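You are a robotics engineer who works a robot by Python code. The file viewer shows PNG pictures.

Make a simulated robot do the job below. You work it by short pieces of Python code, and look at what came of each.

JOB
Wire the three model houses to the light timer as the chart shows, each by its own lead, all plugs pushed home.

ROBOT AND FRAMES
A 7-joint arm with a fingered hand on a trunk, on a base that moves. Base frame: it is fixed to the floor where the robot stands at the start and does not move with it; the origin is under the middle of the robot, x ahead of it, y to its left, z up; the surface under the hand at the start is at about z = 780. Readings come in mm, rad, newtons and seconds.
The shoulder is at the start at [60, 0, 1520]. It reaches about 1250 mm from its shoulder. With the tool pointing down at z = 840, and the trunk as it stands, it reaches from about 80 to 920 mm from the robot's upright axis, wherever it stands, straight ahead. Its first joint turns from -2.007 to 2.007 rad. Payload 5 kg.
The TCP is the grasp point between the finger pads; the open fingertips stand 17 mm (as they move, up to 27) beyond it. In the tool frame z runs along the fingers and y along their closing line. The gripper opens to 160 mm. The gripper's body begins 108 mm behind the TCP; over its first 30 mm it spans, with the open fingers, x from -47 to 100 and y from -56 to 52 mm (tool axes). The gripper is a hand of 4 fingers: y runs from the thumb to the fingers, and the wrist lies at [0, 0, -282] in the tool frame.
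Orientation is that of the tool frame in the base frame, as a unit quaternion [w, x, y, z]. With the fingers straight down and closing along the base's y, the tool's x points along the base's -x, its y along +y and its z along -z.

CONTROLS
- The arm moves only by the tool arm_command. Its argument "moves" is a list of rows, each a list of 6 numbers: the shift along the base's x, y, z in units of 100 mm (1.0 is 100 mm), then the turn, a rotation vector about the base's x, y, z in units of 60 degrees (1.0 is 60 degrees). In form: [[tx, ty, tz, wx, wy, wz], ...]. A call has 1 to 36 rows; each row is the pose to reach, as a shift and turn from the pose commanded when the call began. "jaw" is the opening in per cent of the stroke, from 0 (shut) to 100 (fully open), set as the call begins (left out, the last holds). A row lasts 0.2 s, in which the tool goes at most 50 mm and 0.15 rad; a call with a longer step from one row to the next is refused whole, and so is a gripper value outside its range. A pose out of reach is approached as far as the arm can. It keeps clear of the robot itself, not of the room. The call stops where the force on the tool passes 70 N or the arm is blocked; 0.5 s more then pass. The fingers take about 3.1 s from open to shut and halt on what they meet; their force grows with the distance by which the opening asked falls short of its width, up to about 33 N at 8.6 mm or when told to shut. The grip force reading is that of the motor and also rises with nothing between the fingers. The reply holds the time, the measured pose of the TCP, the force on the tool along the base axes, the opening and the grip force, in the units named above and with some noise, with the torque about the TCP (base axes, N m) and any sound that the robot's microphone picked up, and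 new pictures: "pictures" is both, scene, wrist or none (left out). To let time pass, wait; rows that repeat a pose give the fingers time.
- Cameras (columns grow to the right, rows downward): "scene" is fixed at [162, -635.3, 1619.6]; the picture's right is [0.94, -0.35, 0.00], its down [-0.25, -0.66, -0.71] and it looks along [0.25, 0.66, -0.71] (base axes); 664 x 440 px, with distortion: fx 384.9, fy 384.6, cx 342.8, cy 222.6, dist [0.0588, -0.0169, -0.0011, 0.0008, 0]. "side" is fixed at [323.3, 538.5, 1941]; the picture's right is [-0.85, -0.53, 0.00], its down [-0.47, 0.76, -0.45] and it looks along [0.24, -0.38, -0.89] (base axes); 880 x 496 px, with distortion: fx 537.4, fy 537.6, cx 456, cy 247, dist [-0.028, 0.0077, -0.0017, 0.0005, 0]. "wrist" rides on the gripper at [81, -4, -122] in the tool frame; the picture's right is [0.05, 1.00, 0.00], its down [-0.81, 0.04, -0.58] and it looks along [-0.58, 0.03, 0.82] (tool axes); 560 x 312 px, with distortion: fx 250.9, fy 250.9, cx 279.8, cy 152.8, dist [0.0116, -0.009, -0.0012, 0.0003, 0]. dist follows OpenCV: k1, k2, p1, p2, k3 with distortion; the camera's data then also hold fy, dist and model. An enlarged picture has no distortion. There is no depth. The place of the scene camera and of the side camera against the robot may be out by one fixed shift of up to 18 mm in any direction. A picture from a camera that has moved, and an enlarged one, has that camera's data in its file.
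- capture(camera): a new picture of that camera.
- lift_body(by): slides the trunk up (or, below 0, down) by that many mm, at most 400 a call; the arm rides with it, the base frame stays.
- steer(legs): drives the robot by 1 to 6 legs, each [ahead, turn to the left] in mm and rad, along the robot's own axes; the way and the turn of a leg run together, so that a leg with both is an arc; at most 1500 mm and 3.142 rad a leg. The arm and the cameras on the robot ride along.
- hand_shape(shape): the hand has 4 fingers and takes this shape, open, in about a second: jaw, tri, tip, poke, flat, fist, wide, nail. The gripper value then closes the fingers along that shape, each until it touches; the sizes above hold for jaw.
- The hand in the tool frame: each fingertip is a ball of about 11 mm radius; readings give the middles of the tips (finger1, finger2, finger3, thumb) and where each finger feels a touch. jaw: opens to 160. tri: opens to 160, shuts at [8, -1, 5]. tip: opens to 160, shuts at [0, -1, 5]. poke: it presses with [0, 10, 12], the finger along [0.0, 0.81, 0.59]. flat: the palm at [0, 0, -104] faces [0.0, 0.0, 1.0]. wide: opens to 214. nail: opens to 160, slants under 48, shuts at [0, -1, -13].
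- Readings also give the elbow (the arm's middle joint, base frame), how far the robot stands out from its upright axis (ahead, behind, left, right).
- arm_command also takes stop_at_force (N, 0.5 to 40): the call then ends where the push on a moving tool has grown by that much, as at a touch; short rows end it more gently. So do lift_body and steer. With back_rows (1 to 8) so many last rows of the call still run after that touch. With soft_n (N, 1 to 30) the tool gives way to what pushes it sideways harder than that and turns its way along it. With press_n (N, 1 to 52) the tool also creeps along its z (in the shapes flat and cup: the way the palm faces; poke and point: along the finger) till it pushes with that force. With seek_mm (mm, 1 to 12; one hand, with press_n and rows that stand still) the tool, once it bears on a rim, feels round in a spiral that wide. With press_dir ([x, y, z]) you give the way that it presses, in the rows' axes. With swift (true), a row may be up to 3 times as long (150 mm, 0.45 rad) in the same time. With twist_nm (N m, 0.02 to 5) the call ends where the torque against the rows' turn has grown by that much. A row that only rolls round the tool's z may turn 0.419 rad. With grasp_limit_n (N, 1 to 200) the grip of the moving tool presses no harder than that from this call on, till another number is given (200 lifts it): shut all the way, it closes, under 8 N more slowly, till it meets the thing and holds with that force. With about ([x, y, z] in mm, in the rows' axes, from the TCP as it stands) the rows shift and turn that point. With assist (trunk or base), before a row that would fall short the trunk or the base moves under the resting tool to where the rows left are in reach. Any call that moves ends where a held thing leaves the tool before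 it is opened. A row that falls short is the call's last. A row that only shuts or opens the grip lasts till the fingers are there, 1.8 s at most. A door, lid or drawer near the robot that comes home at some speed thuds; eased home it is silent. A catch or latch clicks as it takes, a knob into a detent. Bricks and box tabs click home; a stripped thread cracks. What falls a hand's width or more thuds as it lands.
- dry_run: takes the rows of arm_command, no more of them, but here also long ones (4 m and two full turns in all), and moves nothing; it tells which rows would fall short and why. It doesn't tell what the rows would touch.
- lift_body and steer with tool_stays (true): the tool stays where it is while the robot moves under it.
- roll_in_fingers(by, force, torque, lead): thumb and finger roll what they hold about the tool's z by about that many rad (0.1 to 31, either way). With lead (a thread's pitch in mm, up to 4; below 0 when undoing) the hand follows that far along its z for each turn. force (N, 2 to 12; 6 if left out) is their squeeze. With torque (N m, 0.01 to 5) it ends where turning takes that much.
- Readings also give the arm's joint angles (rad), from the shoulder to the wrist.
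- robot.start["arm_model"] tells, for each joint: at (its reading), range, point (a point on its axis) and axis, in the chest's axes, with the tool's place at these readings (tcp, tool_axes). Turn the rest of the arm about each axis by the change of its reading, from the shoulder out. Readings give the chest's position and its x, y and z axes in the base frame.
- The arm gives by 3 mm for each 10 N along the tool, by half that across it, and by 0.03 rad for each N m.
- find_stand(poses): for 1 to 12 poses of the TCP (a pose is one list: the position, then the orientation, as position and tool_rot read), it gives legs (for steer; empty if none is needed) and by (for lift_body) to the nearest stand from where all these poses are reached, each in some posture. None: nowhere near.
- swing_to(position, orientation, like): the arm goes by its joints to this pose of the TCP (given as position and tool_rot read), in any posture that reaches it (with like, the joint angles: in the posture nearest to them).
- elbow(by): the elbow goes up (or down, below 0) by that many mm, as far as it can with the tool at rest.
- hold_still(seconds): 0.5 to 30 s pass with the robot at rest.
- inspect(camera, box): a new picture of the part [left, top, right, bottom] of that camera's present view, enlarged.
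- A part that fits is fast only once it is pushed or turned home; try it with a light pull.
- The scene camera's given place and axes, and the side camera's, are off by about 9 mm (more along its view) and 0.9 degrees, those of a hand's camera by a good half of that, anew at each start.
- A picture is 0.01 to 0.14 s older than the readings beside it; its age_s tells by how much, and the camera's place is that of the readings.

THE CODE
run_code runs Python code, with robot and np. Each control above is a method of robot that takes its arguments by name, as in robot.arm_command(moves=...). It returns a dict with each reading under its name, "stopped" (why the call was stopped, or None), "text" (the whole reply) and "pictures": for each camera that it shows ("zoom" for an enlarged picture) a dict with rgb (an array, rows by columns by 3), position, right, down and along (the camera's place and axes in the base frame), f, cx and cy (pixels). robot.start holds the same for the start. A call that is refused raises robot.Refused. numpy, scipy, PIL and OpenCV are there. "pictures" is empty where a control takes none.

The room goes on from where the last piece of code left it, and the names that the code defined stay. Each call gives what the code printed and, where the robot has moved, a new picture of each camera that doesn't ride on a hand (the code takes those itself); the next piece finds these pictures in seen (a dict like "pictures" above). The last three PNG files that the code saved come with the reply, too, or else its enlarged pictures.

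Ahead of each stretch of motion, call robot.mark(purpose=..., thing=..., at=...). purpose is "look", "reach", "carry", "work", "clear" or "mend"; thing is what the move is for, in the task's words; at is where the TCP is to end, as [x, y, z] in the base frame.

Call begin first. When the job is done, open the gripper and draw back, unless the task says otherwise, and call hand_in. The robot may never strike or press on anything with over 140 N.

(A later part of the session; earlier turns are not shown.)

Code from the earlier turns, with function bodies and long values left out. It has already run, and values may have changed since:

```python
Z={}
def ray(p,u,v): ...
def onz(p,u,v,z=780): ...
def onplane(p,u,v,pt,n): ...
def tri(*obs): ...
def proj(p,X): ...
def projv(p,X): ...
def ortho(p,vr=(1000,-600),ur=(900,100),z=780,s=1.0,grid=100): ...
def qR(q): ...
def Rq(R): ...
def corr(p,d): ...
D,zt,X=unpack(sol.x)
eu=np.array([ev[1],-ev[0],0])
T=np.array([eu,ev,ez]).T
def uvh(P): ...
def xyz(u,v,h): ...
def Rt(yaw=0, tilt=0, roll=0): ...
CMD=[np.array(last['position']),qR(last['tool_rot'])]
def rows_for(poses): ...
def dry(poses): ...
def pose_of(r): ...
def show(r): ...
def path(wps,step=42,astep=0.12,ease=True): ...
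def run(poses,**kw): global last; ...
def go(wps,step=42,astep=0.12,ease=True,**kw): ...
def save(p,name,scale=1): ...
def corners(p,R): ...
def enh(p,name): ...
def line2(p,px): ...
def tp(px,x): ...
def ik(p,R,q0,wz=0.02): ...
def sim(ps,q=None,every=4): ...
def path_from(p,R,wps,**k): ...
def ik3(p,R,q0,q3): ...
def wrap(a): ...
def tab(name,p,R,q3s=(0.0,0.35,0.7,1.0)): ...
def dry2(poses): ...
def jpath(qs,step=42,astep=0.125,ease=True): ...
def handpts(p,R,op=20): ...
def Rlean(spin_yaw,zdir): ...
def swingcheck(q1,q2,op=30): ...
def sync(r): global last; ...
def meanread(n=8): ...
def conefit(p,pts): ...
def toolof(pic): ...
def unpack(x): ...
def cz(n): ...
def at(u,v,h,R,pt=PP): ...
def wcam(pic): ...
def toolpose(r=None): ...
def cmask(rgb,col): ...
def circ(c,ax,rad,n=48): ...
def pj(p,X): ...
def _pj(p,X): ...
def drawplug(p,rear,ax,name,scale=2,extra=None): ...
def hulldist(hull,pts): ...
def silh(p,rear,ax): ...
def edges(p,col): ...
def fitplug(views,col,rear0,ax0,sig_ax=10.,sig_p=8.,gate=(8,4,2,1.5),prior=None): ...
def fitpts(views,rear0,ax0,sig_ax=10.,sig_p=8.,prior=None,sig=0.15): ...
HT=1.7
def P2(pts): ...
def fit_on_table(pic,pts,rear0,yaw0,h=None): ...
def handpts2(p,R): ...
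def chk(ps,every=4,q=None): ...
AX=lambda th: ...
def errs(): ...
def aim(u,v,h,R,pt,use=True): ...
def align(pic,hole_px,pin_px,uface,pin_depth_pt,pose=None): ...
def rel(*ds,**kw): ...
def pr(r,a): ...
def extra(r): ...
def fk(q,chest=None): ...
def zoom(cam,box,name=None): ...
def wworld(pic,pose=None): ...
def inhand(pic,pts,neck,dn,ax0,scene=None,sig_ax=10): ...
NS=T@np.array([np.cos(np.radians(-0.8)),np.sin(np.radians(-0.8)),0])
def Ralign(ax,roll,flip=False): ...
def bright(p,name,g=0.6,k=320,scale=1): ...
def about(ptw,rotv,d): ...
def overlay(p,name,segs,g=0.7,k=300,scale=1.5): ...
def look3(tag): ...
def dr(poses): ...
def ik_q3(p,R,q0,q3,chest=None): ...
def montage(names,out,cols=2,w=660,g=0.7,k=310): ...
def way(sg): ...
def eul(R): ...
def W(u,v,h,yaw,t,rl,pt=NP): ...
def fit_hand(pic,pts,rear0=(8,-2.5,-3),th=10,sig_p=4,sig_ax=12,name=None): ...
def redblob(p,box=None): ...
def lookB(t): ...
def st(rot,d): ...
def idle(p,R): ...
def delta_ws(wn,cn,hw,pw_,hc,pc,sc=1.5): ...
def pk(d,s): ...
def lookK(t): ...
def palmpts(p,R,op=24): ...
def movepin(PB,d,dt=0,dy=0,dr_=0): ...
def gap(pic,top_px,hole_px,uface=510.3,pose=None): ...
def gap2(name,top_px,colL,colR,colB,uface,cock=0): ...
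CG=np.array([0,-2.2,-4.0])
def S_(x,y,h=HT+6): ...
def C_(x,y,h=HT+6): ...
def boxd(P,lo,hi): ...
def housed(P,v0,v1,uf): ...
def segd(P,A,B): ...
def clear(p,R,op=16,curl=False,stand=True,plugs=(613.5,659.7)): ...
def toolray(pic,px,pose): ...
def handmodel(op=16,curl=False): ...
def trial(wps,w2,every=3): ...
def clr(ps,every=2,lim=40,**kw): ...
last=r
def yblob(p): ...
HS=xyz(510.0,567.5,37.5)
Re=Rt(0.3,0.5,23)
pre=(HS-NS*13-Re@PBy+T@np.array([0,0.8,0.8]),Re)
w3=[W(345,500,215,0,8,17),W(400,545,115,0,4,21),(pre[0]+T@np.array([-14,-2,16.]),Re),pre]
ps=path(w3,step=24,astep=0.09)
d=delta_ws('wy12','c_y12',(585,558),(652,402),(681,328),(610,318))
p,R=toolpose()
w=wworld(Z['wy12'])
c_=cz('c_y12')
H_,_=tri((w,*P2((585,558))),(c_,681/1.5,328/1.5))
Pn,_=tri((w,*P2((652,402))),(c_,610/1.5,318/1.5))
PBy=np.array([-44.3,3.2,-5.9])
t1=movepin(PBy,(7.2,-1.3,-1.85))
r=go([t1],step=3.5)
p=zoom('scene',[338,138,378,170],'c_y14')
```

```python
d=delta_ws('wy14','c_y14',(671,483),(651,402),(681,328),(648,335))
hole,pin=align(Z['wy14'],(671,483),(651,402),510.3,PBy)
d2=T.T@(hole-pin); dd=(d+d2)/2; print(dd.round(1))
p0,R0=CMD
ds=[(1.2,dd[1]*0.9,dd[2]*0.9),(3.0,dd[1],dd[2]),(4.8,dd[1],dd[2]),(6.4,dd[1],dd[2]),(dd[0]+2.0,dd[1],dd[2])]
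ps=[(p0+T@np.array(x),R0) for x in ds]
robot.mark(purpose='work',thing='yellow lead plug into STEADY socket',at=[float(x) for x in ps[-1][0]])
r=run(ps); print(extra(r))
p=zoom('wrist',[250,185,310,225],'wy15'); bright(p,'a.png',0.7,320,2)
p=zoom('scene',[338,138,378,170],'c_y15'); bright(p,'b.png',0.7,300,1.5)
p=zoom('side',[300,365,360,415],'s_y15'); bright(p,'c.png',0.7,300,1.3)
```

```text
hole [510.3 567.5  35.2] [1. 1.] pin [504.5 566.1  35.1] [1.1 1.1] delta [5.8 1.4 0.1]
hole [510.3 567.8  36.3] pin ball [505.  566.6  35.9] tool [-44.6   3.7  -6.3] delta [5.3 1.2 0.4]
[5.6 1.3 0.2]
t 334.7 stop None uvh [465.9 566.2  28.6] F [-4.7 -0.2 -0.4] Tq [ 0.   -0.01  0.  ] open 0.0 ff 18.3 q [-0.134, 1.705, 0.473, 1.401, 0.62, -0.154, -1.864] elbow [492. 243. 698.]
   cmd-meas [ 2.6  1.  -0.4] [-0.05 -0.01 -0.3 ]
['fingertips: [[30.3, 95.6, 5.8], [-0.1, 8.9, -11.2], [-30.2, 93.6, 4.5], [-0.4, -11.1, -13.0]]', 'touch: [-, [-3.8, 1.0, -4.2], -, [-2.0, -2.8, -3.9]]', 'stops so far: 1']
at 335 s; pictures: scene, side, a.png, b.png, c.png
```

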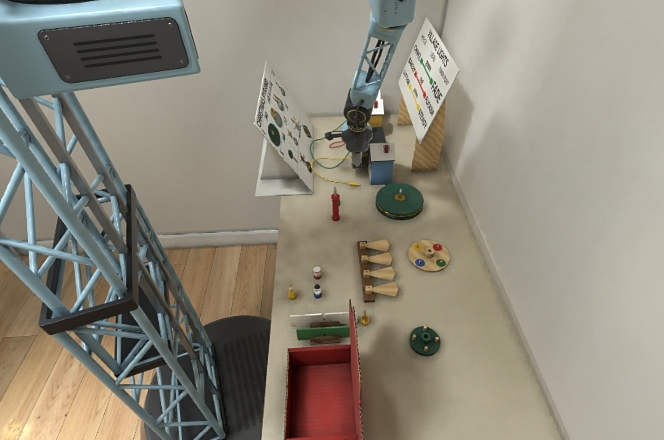

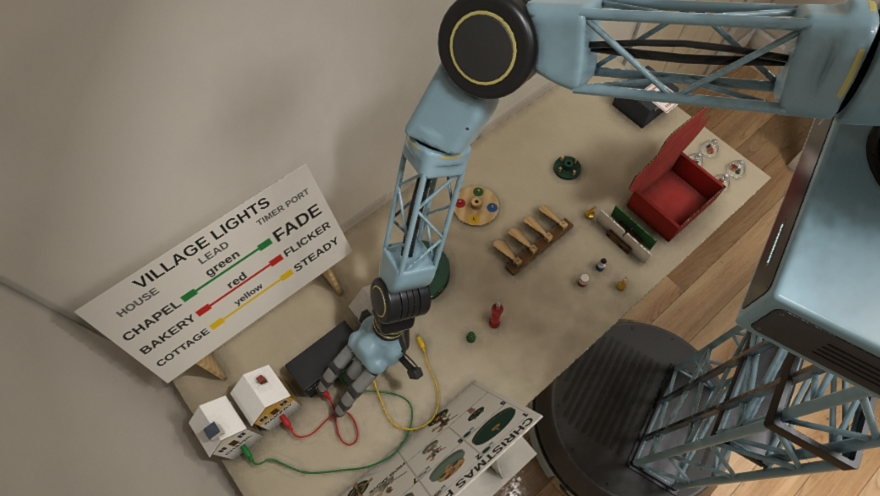

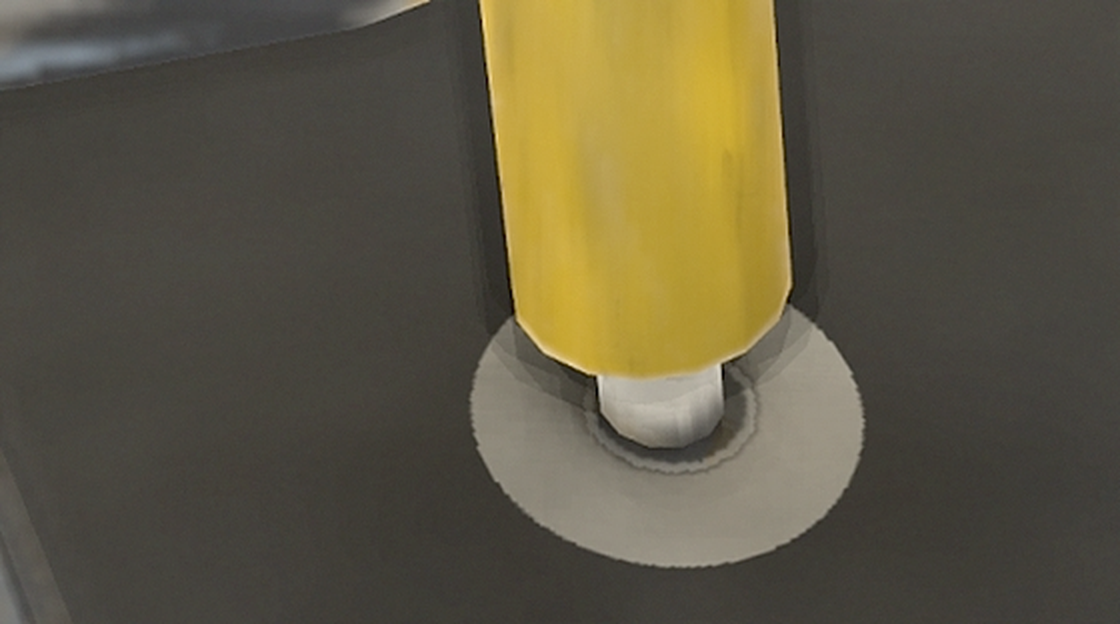

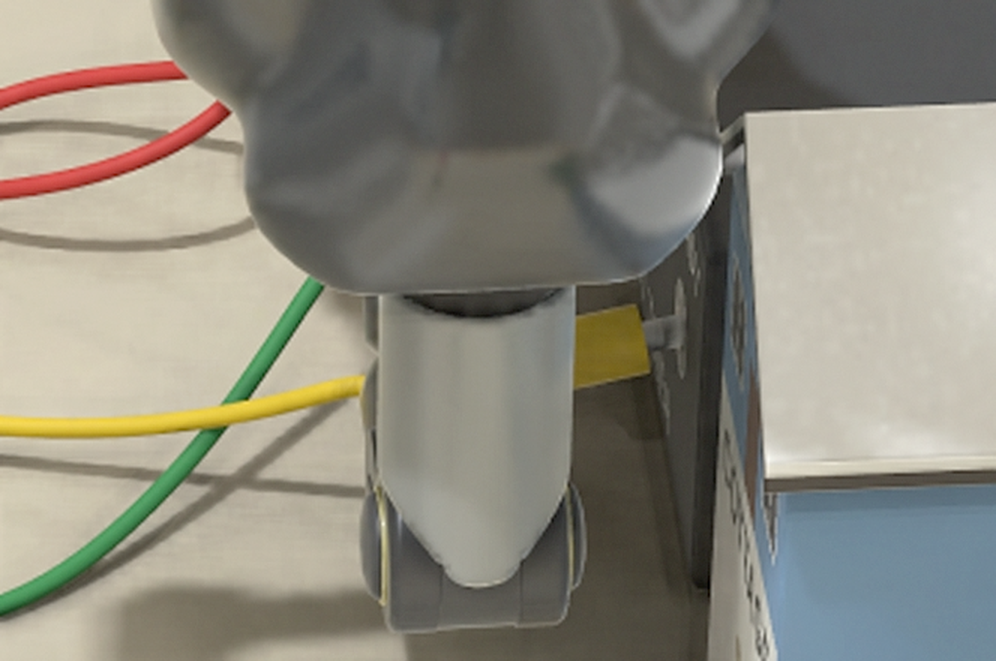

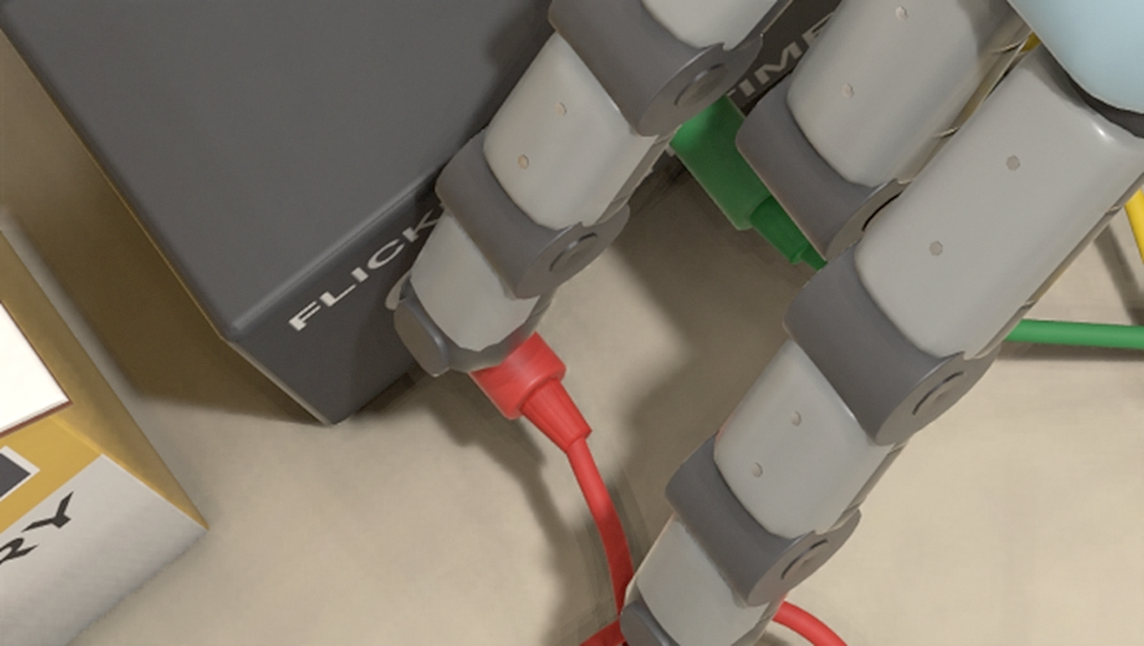

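```python
p,R=toolpose()
GPy=np.array([-3.0,-1.0,-4.2]); piv=p+R@PBy; Lg=np.linalg.norm(PBy-GPy)
gnow=p+R@GPy; gt=piv-NS*Lg; dg=T.T@(gt-gnow); print('pivot',uvh(piv).round(1),'grip',uvh(gnow).round(1),'shift',dg.round(1))
ps=[movepin(GPy,dg*f,dt=7.0*f,dy=6.0*f) for f in (0.1,0.3,0.55,0.8,1.0)]
print(clear(ps[-1][0]-(CMD[0]-p)+NS*8,ps[-1][1],op=0,curl=True))
robot.mark(purpose='work',thing='yellow lead plug into STEADY socket',at=[float(x) for x in ps[-1][0]])
r=run(ps,grasp_limit_n=9); print(extra(r))
p=zoom('wrist',[245,165,315,225],'wy16'); bright(p,'a.png',0.7,320,2)
p=zoom('scene',[338,138,378,170],'c_y16'); bright(p,'b.png',0.7,300,1.5)
p,R=toolpose(); print('grip',uvh(p+R@GPy).round(1),'want',uvh(gt).round(1),eul(R))
```

```text
pivot [510.5 566.4  35.3] grip [469.3 563.   31.8] shift [-0.3  4.   3.5]
{'table': 17.0, 'timer': 4.0, 'cottage': 3.0, 'bakery': 43.0, 'column': 171.0, 'tree': 138.0, 'disc': 98.0, 'stand': 97.0, 'plug613': 18.0, 'plug659': 14.0}
t 336.3 stop None uvh [467.1 570.   31.9] F [-2.8 -0.9 -3. ] Tq [ 0.04  0.04 -0.05] open 0.0 ff 9.4 q [-0.115, 1.719, 0.52, 1.445, 0.511, -0.297, -1.885] elbow [494. 236. 691.]
   cmd-meas [ 1.4  1.  -0.5] [-0.02  0.01  0.05]
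['fingertips: [[30.3, 95.6, 5.8], [-0.1, 8.9, -11.2], [-30.2, 93.6, 4.5], [0.0, -12.2, -12.7]]', 'touch: [-, [-3.7, 0.9, -3.9], -, [-6.5, -2.6, -1.0]]', 'stops so far: 1']
grip [469.2 567.3  35.7] want [469.  567.   35.3] [ 6.27 23.04  7.49]
at 336 s; pictures: scene, side, a.png, b.png
```

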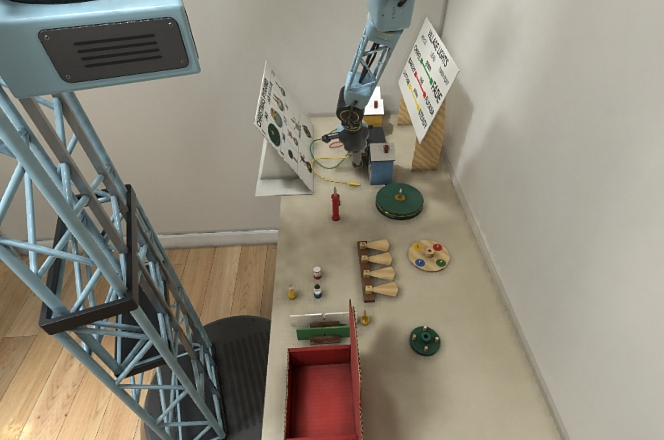

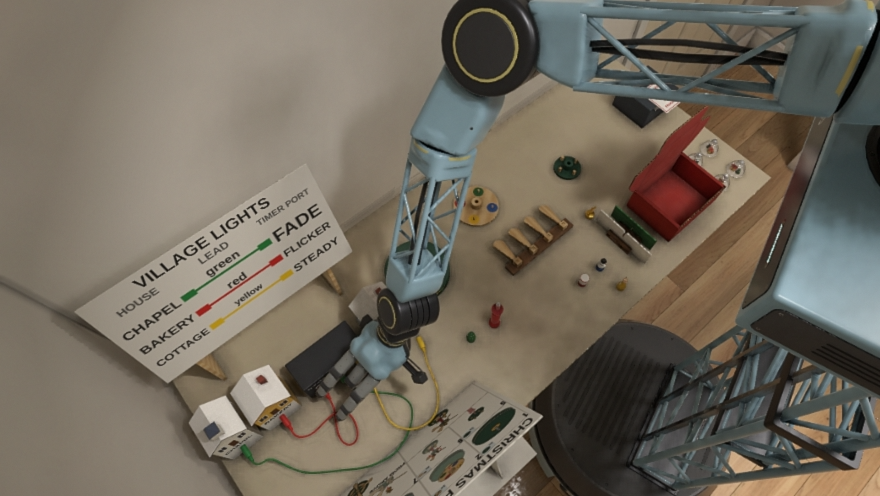

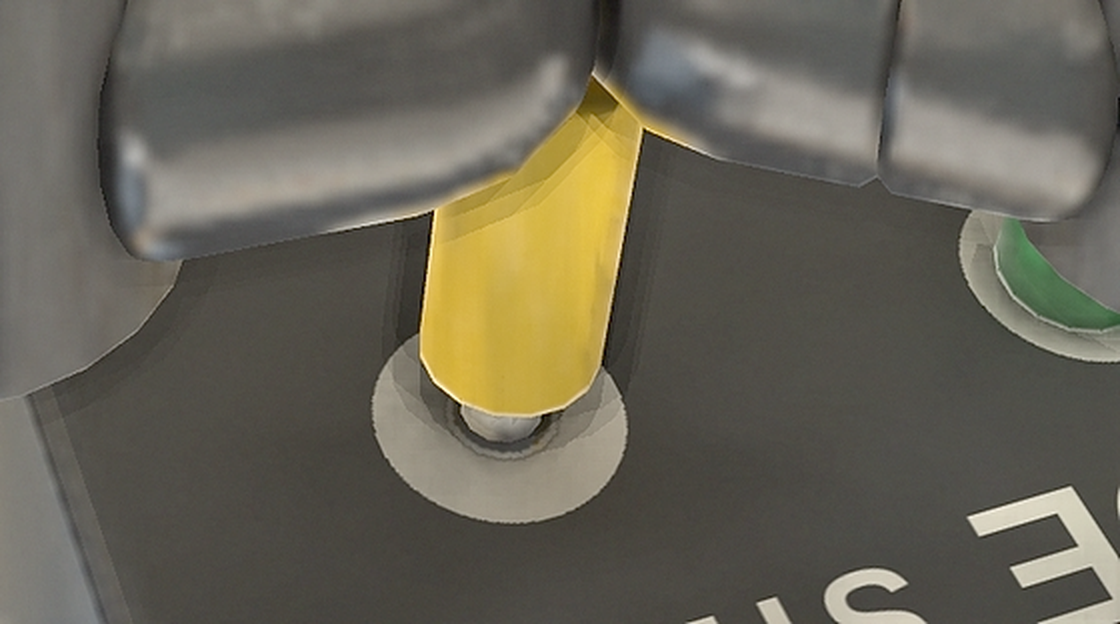

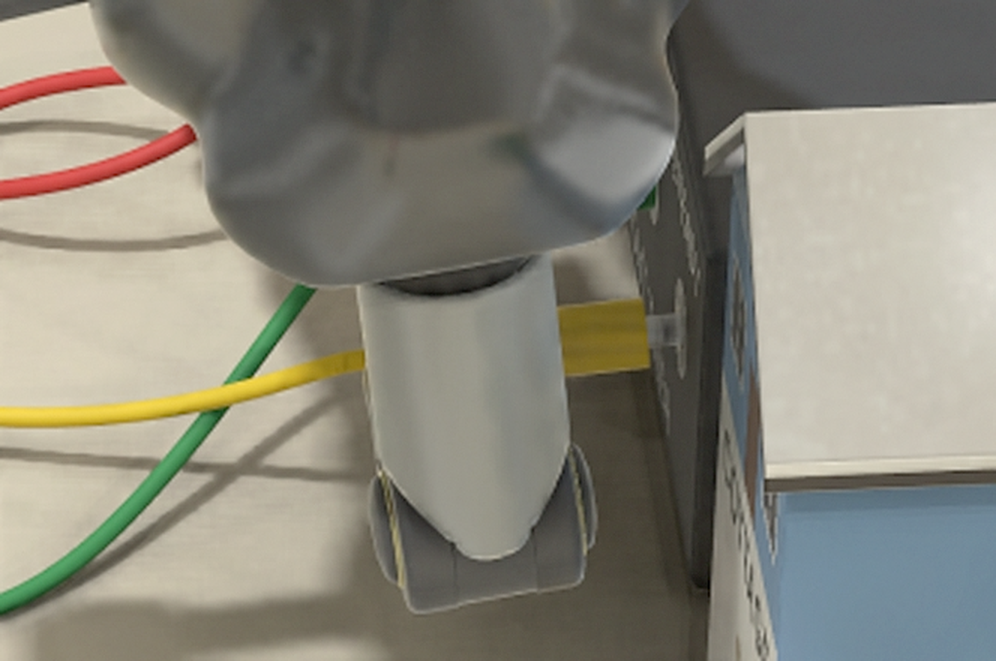

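```python
pts=[(435,215),(428,290),(421,355),(432,383),(465,406),(500,415),(540,414),(575,402),(598,378),(615,290),(630,200),(642,130)]
re_,ax_=fit_hand(Z['wy16'],pts,rear0=(-14,-2,0),th=3,sig_p=2,name='a.png')
p,R=toolpose(); a=T.T@(R@ax_); print('axis uvh deg',np.degrees(a[1:]).round(1),'want',np.degrees((T.T@NS)[1:]).round(1))
c=cz('c_y16'); 
q0=pj(c,np.array([piv-NS*7,piv-NS*21])); print('aligned slope in scene',(q0[0,1]-q0[1,1])/(q0[0,0]-q0[1,0]))
print('seen', (333-341.5)/(645-563))
```

```text
rear [-13.4  -1.9   0.2] theta -1.5 skew -4.1 z at x=-3 0.5 tip [-49.3  -4.5  -0.7] res 1.1
axis uvh deg [-1.   6.6] want [-0.8  0. ]
aligned slope in scene -0.04043709476539366
seen -0.10365853658536585
at 336 s; pictures: a.png
```

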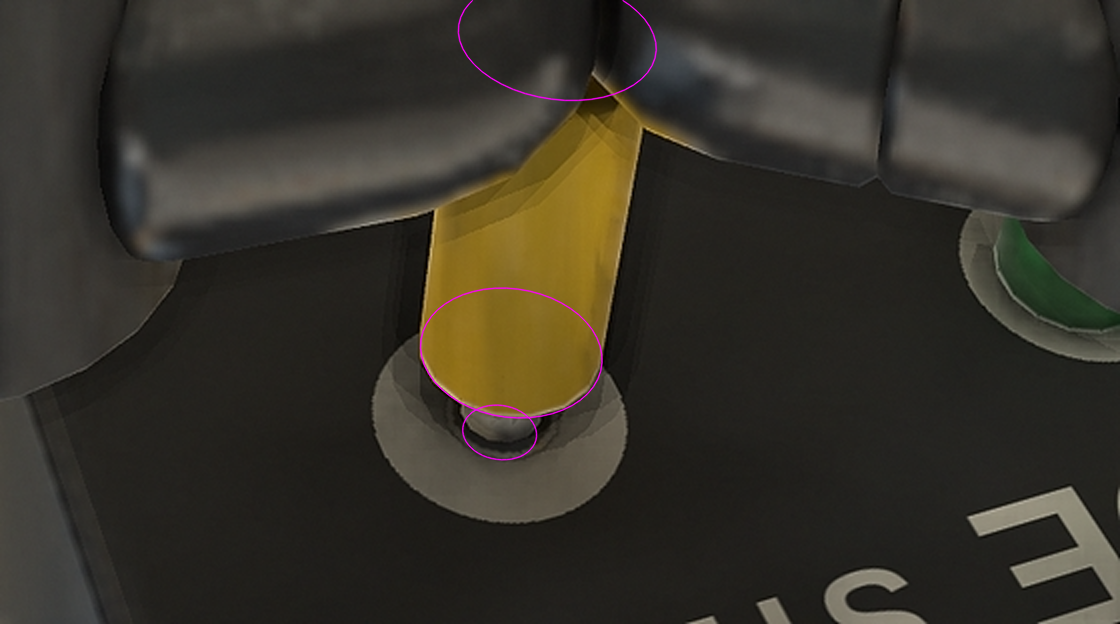

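```python
p0,R0=CMD
ps=[(p0+T@np.array(x),R0) for x in [(0.6,0,1.3),(1.6,0,2.5),(3.4,0,2.8),(5.2,0,2.8)]]
robot.mark(purpose='work',thing='yellow lead plug into STEADY socket',at=[float(x) for x in ps[-1][0]])
r=run(ps,grasp_limit_n=18); print(extra(r))
p=zoom('wrist',[245,165,315,225],'wy17'); bright(p,'a.png',0.7,320,2)
p=zoom('scene',[338,138,378,170],'c_y17'); bright(p,'b.png',0.7,300,1.5)
p,R=toolpose(); print('grip',uvh(p+R@GPy).round(1),eul(R),clear(p,R,op=0,curl=True))
```

```text
t 337.3 stop None uvh [469.1 569.9  33.6] F [-8.6 -0.8 -3.1] Tq [0.02 0.11 0.01] open 0.0 ff 18.2 q [-0.117, 1.714, 0.515, 1.442, 0.517, -0.286, -1.883] elbow [495. 237. 693.]
   cmd-meas [4.7 1.2 0.6] [-0.02 -0.08 -0.08]
['fingertips: [[30.3, 95.6, 5.8], [-0.1, 8.9, -11.2], [-30.5, 95.3, 4.6], [0.0, -12.2, -12.7]]', 'touch: [-, [-3.3, 1.6, -3.7], -, [-4.9, -2.9, -1.6]]', 'stops so far: 1']
grip [471.2 567.3  37.2] [ 6.23 23.04  7.31] {'table': 19.0, 'timer': 10.0, 'cottage': 9.0, 'bakery': 45.0, 'column': 170.0, 'tree': 136.0, 'disc': 102.0, 'stand': 93.0, 'plug613': 21.0, 'plug659': 15.0}
at 337 s; pictures: scene, side, a.png, b.png
```

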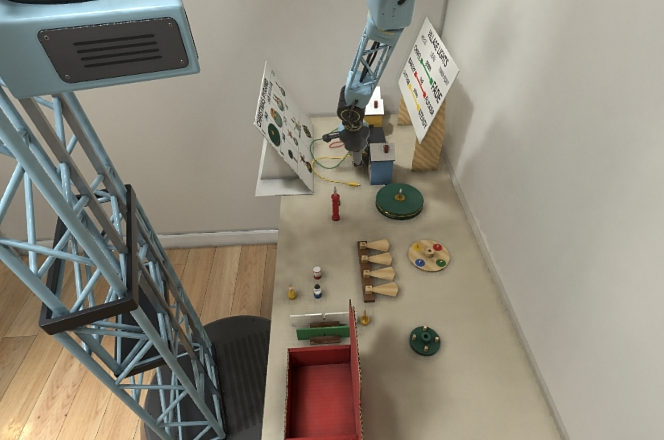

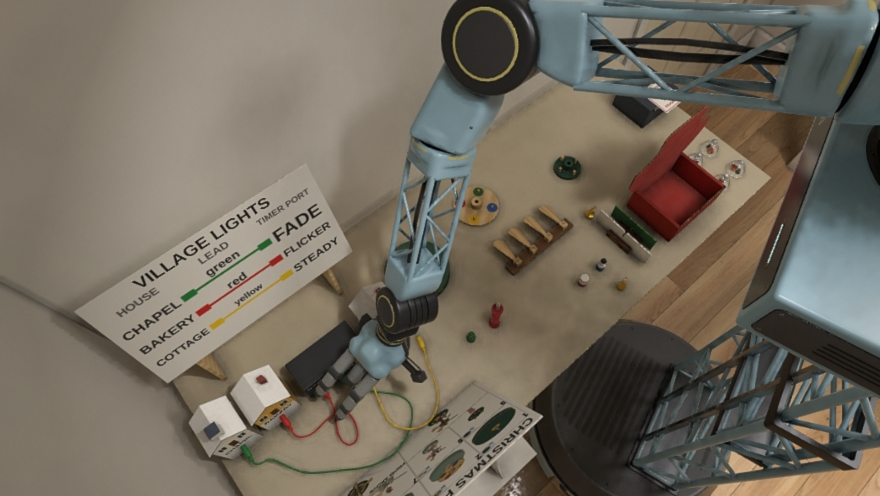

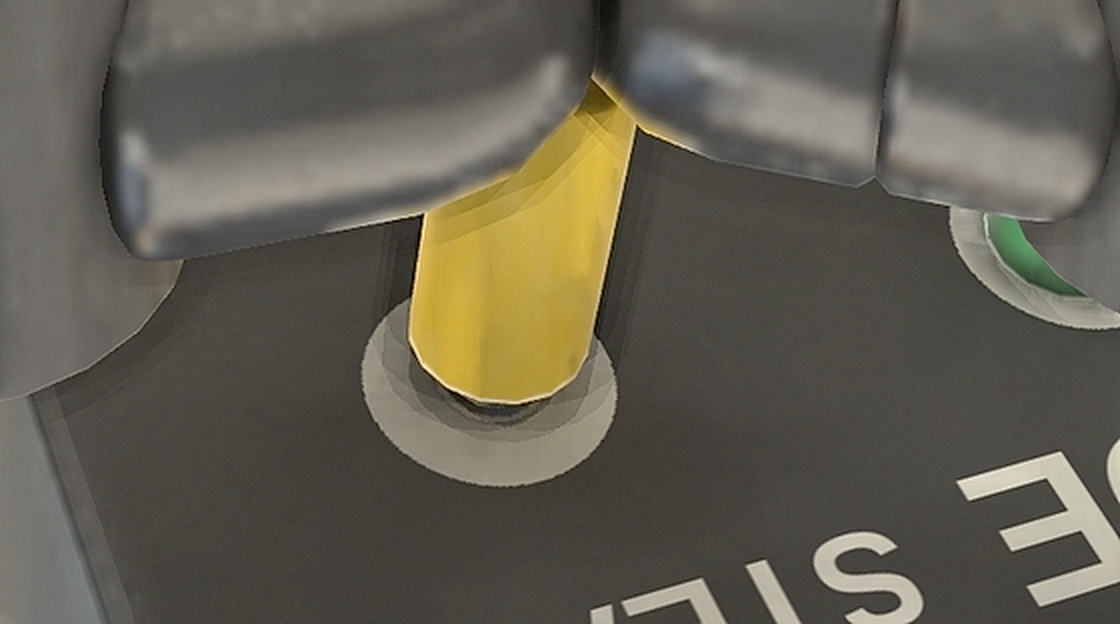

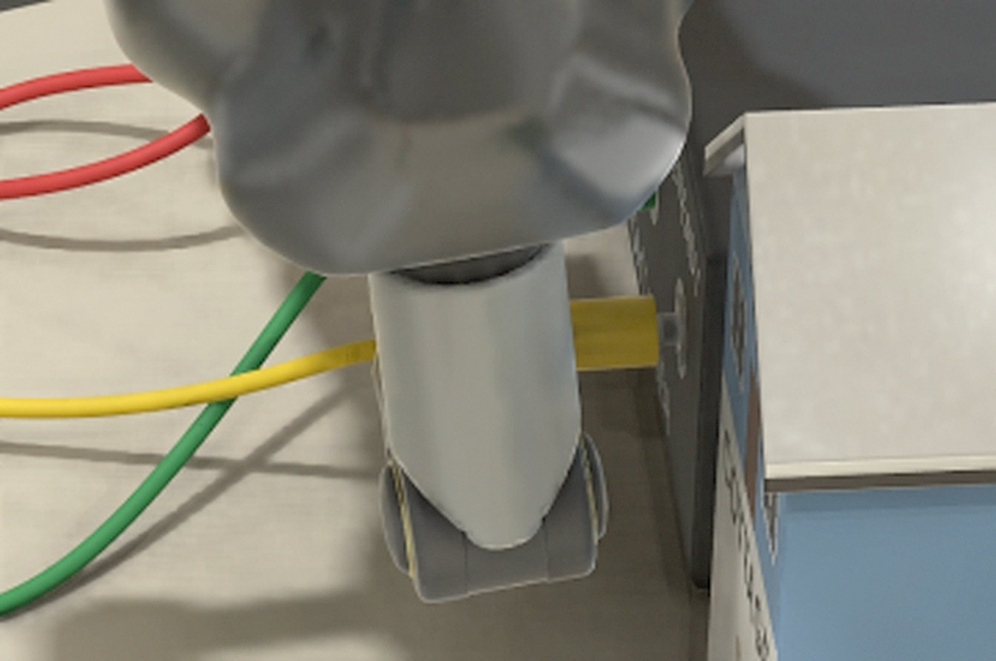

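```python
ps=[movepin(GPy,(du,-0.014*du,-0.05*du),dt=dt) for du,dt in [(1.6,-0.5),(3.6,-1),(5.6,-1),(7.4,-1),(8.9,-1)]]
robot.mark(purpose='work',thing='yellow lead plug into STEADY socket',at=[float(x) for x in ps[-1][0]])
r=run(ps,grasp_limit_n=22); print(extra(r))
p=zoom('wrist',[245,165,315,225],'wy18'); bright(p,'a.png',0.7,320,2)
p=zoom('scene',[338,138,378,170],'c_y18'); bright(p,'b.png',0.7,300,1.5)
```

```text
t 338.5 stop None uvh [473.8 570.6  34.9] F [-16.7   0.8  -0.8] Tq [ 0.03  0.04 -0.02] open 0.0 ff 21.8 q [-0.124, 1.705, 0.497, 1.426, 0.531, -0.237, -1.883] elbow [495. 237. 699.]
   cmd-meas [ 8.8  0.3 -1.1] [-0.18 -0.48 -0.1 ]
['fingertips: [[30.3, 95.6, 5.8], [-0.1, 8.9, -11.2], [-29.7, 94.6, 5.2], [0.0, -12.2, -12.7]]', 'touch: [-, [-4.2, 1.2, -2.6], -, [-4.6, -3.4, -2.6]]', 'heard: snap', 'stops so far: 1']
at 338 s; pictures: scene, side, a.png, b.png
```

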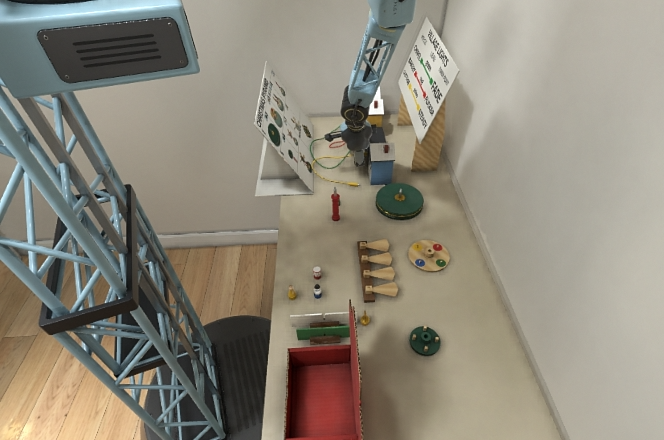

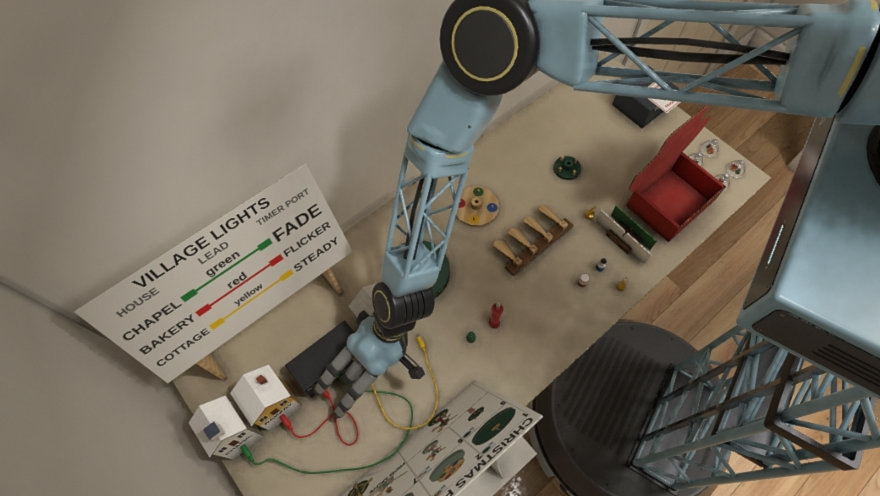

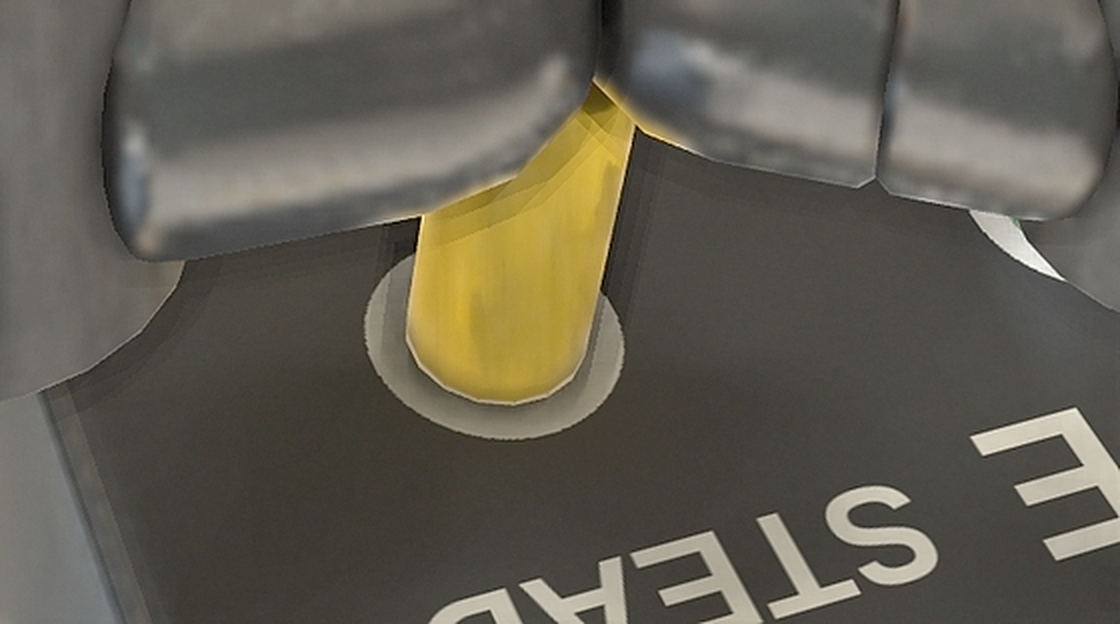

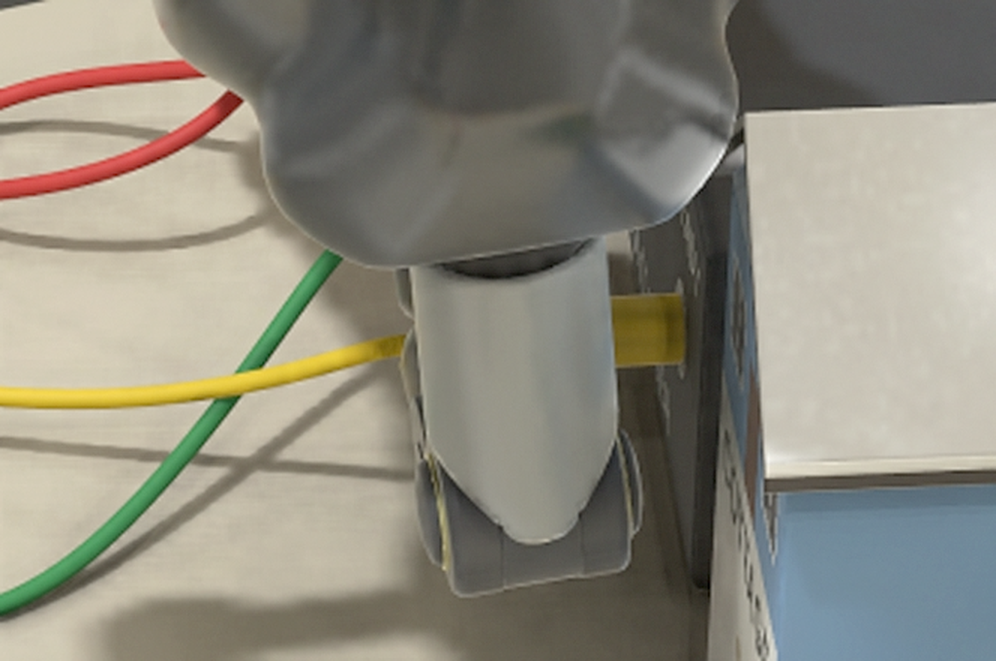

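```python
p,R=pose_of(last)
tgt=p-NS*2.8+T@np.array([0,-0.5,-0.6])
robot.mark(purpose='work',thing='light pull on yellow plug in STEADY',at=[float(x) for x in tgt])
r=go([(tgt,CMD[1])],step=4.2,ease=False); print(extra(r))
p=zoom('wrist',[245,165,315,225],'wy19'); bright(p,'a.png',0.7,320,1)
p=zoom('scene',[325,165,375,200],'c_y19'); bright(p,'b.png',0.7,300,1.5)
p=zoom('side',[385,315,495,400],'s_y19'); bright(p,'c.png',0.7,300,1.3)
```

```text
t 339.3 stop None uvh [473.6 570.2  35.3] F [ 1.8  1.5 -2.8] Tq [0.02 0.12 0.04] open 0.0 ff 21.3 q [-0.122, 1.705, 0.503, 1.436, 0.522, -0.258, -1.876] elbow [493. 238. 702.]
   cmd-meas [-2.6 -0.1 -1. ] [-0.13  0.2   0.05]
['fingertips: [[30.3, 95.6, 5.8], [-0.1, 8.9, -11.2], [-29.7, 94.6, 5.2], [0.0, -12.2, -12.7]]', 'touch: [-, [-3.8, 1.5, -3.1], -, [-4.9, -2.8, -2.8]]', 'stops so far: 1']
at 339 s; pictures: scene, side, a.png, b.png, c.png
```

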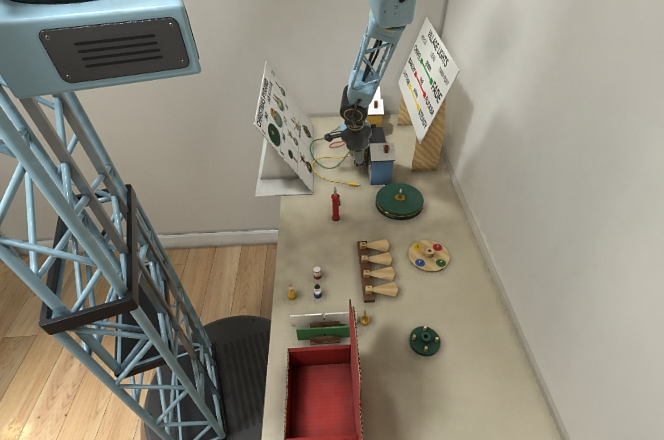

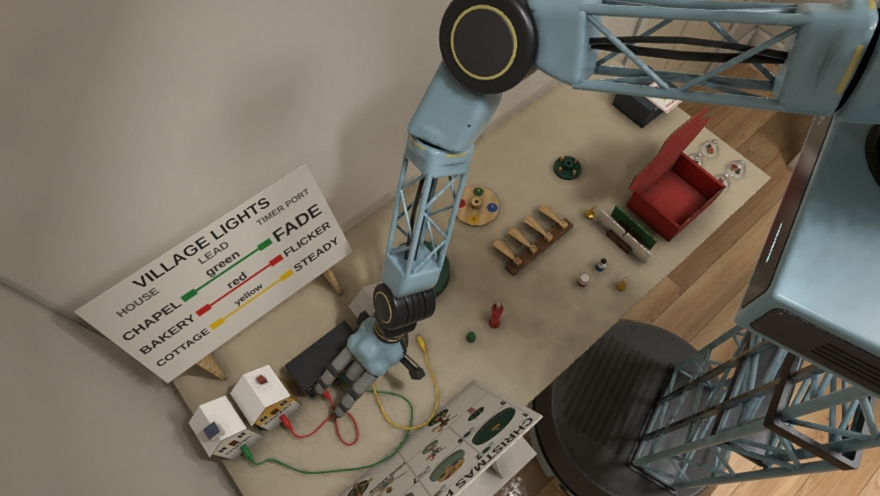

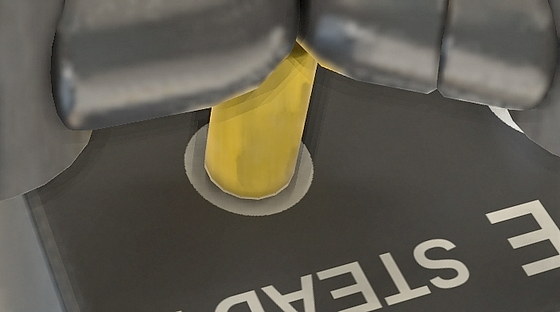

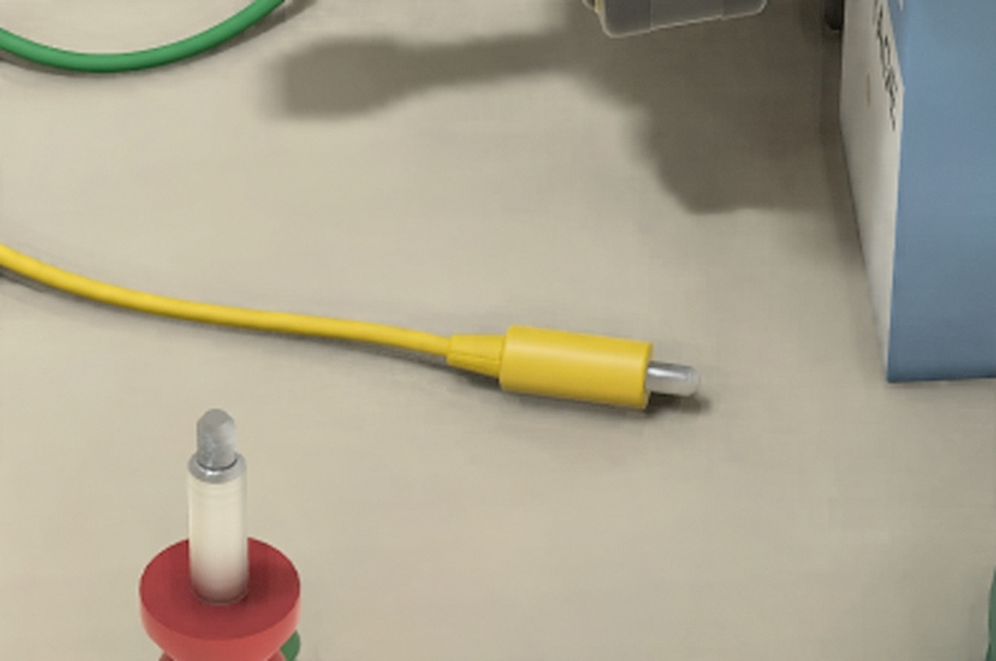

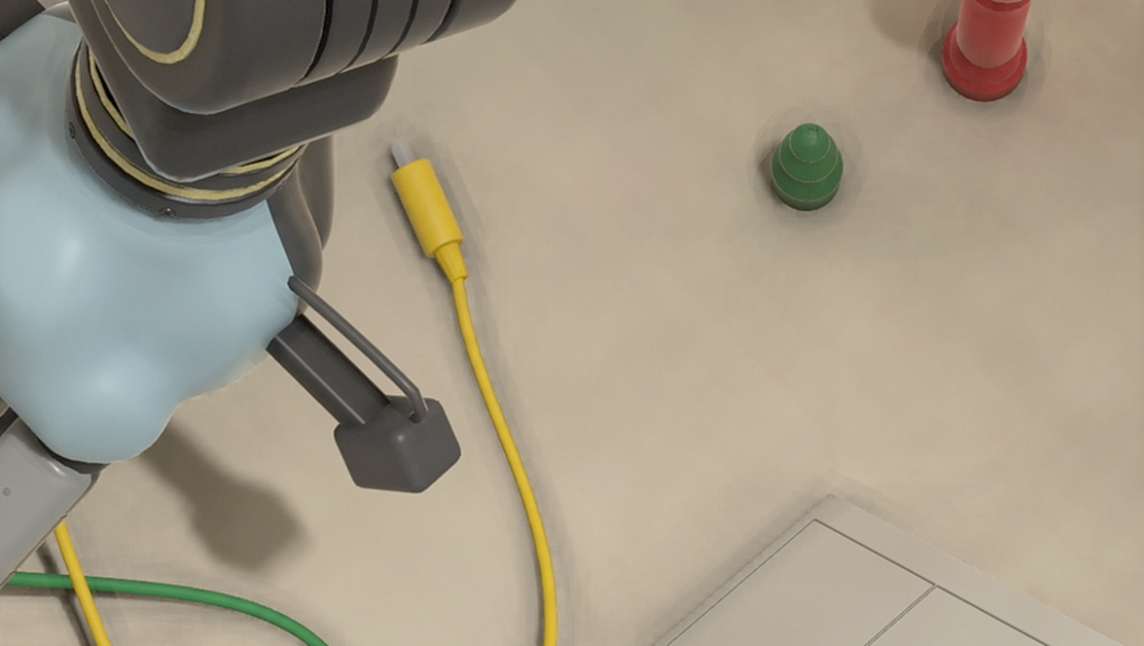

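```python
c=cz('c_y19'); s=cz('s_y19')
r1=uvh(onz(c,503/1.5,358/1.5,zt+HT+6)); f1=uvh(onz(c,649/1.5,375/1.5,zt+HT+6)); r2=uvh(onz(s,444/1.3,243/1.3,zt+HT+6)); f2=uvh(onz(s,409/1.3,168/1.3,zt+HT+6))
print(r1.round(1),f1.round(1),r2.round(1),f2.round(1),np.degrees(np.arctan2(*(f1-r1)[[1,0]])),np.degrees(np.arctan2(*(f2-r2)[[1,0]])))
Rg=Rt(4,10,5.5); g=(r1+r2)/2+np.array([-9.5,1.6,0])
print(clear(at(g[0],g[1],7,Rg,CG),Rg,plugs=(567.5,613.5)))
p0=CMD[0]+NS*2.0+T@np.array([0,0.5,0.0]); R0=CMD[1]
wps=[(p0-R0[:,2]*24-eu*5,R0),W(447,515,80,5,9,15),W(g[0]-4,g[1],48,4,10,6.5,pt=CG)]
CM_=[CMD[0].copy(),CMD[1].copy()]; CMD[0]=p0
ps=[(p0,R0)]+path(wps,step=26,astep=0.1); CMD[:]=CM_
clr(ps,every=1,lim=20,plugs=(567.5,613.5,659.7)); chk(ps,every=3); print(dr(ps).split('\n')[0])
```

```text
[440.1 438.9   7.7] [465.6 432.1   7.7] [442.1 442.9   7.7] [466.  436.5   7.7] -14.819472356040619 -15.017628530495
{'table': 1.0, 'timer': 48.0, 'cottage': 36.0, 'bakery': 150.0, 'column': 67.0, 'tree': 26.0, 'disc': 74.0, 'stand': 42.0, 'plug567': -11.0, 'plug613': 31.0}
0 [473. 571.  34.] {'table': 17.0, 'timer': 19.0, 'cottage': 3.0, 'bakery': 18.0, 'plug567': 6.0, 'plug613': 19.0}
1 [470. 567.  46.] {'cottage': 6.0, 'plug567': 13.0}
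0 [473. 571.  34.] [-0.12  1.7   0.5   1.44  0.53 -0.26 -1.88] 0.0 u 362.0 517.0 elb [496. 240. 698.]
3 [453. 533.  74.] [-0.15  1.58  0.46  1.63  0.61 -0.37 -1.85] 0.0 u 337.0 491.0 elb [498. 256. 756.]
6 [432. 466.  61.] [-0.22  1.55  0.37  1.71  0.73 -0.46 -1.85] 0.0 u 311.0 463.0 elb [483. 282. 767.]
8 [428. 445.  44.] [-0.24  1.57  0.34  1.71  0.75 -0.47 -1.85] 0.0 u 305.0 459.0 elb [479. 288. 756.]
every row is in reach
at 339 s; pictures: scene, side
```

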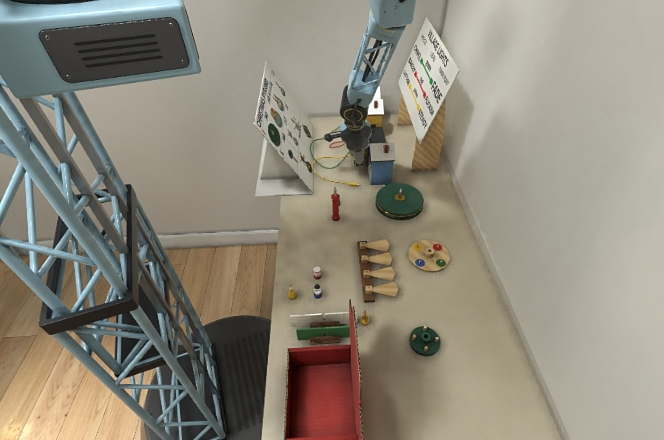

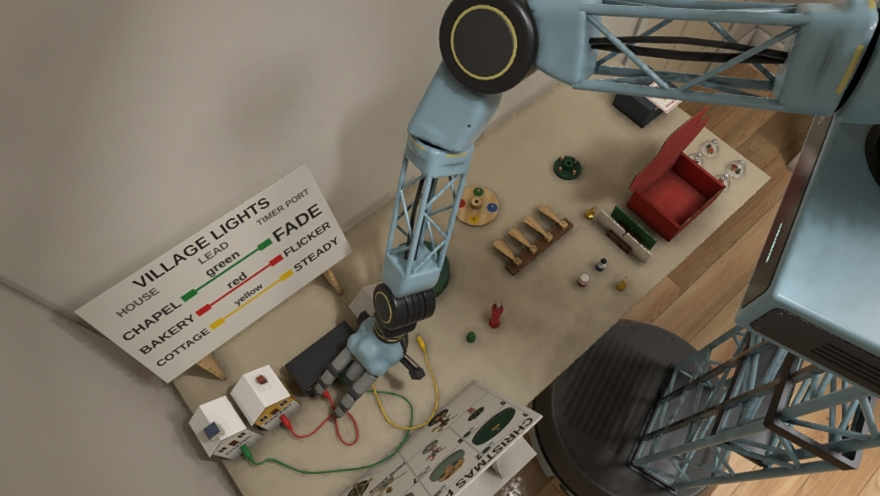

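```python
wps=[(p0-R0[:,2]*22-eu*9,R0),W(445,515,80,4,9,15),W(g[0]-2,g[1],44,3,10,6,pt=CG)]
CM_=[CMD[0].copy(),CMD[1].copy()]; CMD[0]=p0
ps=[(p0,R0)]+path(wps,step=26,astep=0.1); CMD[:]=CM_
robot.mark(purpose='clear',thing='yellow plug in STEADY',at=[float(x) for x in wps[0][0]])
r=run(ps[:1],jaw=11); print(extra(r))
robot.mark(purpose='reach',thing='second plug of the yellow lead',at=[float(x) for x in wps[-1][0]])
r=run(ps[1:]); print(extra(r))
p,R=toolpose(); print('cage now',uvh(p+R@CG).round(1),eul(R))
p=zoom('wrist',[240,115,320,180],'wy20'); bright(p,'a.png',0.8,270,2)
p=zoom('wrist',[0,0,560,312],'wy21'); bright(p,'b.png',0.8,290,2)
```

```text
t 340.0 stop None uvh [473.4 569.1  35.2] F [ 0.4 -0.4  0.1] Tq [0.01 0.01 0.01] open 9.7 ff 0.1 q [-0.12, 1.703, 0.503, 1.438, 0.518, -0.258, -1.876] elbow [498. 238. 698.]
   cmd-meas [-0.5  1.6 -0.9] [-0.11  0.1  -0.1 ]
['fingertips: [[30.1, 117.9, -8.3], [0.9, 15.4, -12.1], [-30.2, 116.9, -9.6], [0.0, -18.8, -14.0]]', 'stops so far: 1']
t 342.1 stop None uvh [428.4 446.9  41.4] F [ 0.2 -0.3 -1.6] Tq [0.01 0.03 0.04] open 18.3 ff 0.2 q [-0.237, 1.599, 0.347, 1.676, 0.775, -0.469, -1.873] elbow [474. 287. 752.]
   cmd-meas [ 1.8 -1.7 -1.1] [-0.35 -0.05 -0.18]
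['fingertips: [[30.1, 122.1, -12.9], [-0.2, 18.7, -11.8], [-31.0, 124.6, -15.0], [0.1, -22.5, -14.1]]', 'stops so far: 1']
cage now [427.1 443.1  44.3] [3.07 6.29 9.81]
at 342 s; pictures: scene, side, a.png, b.png
```

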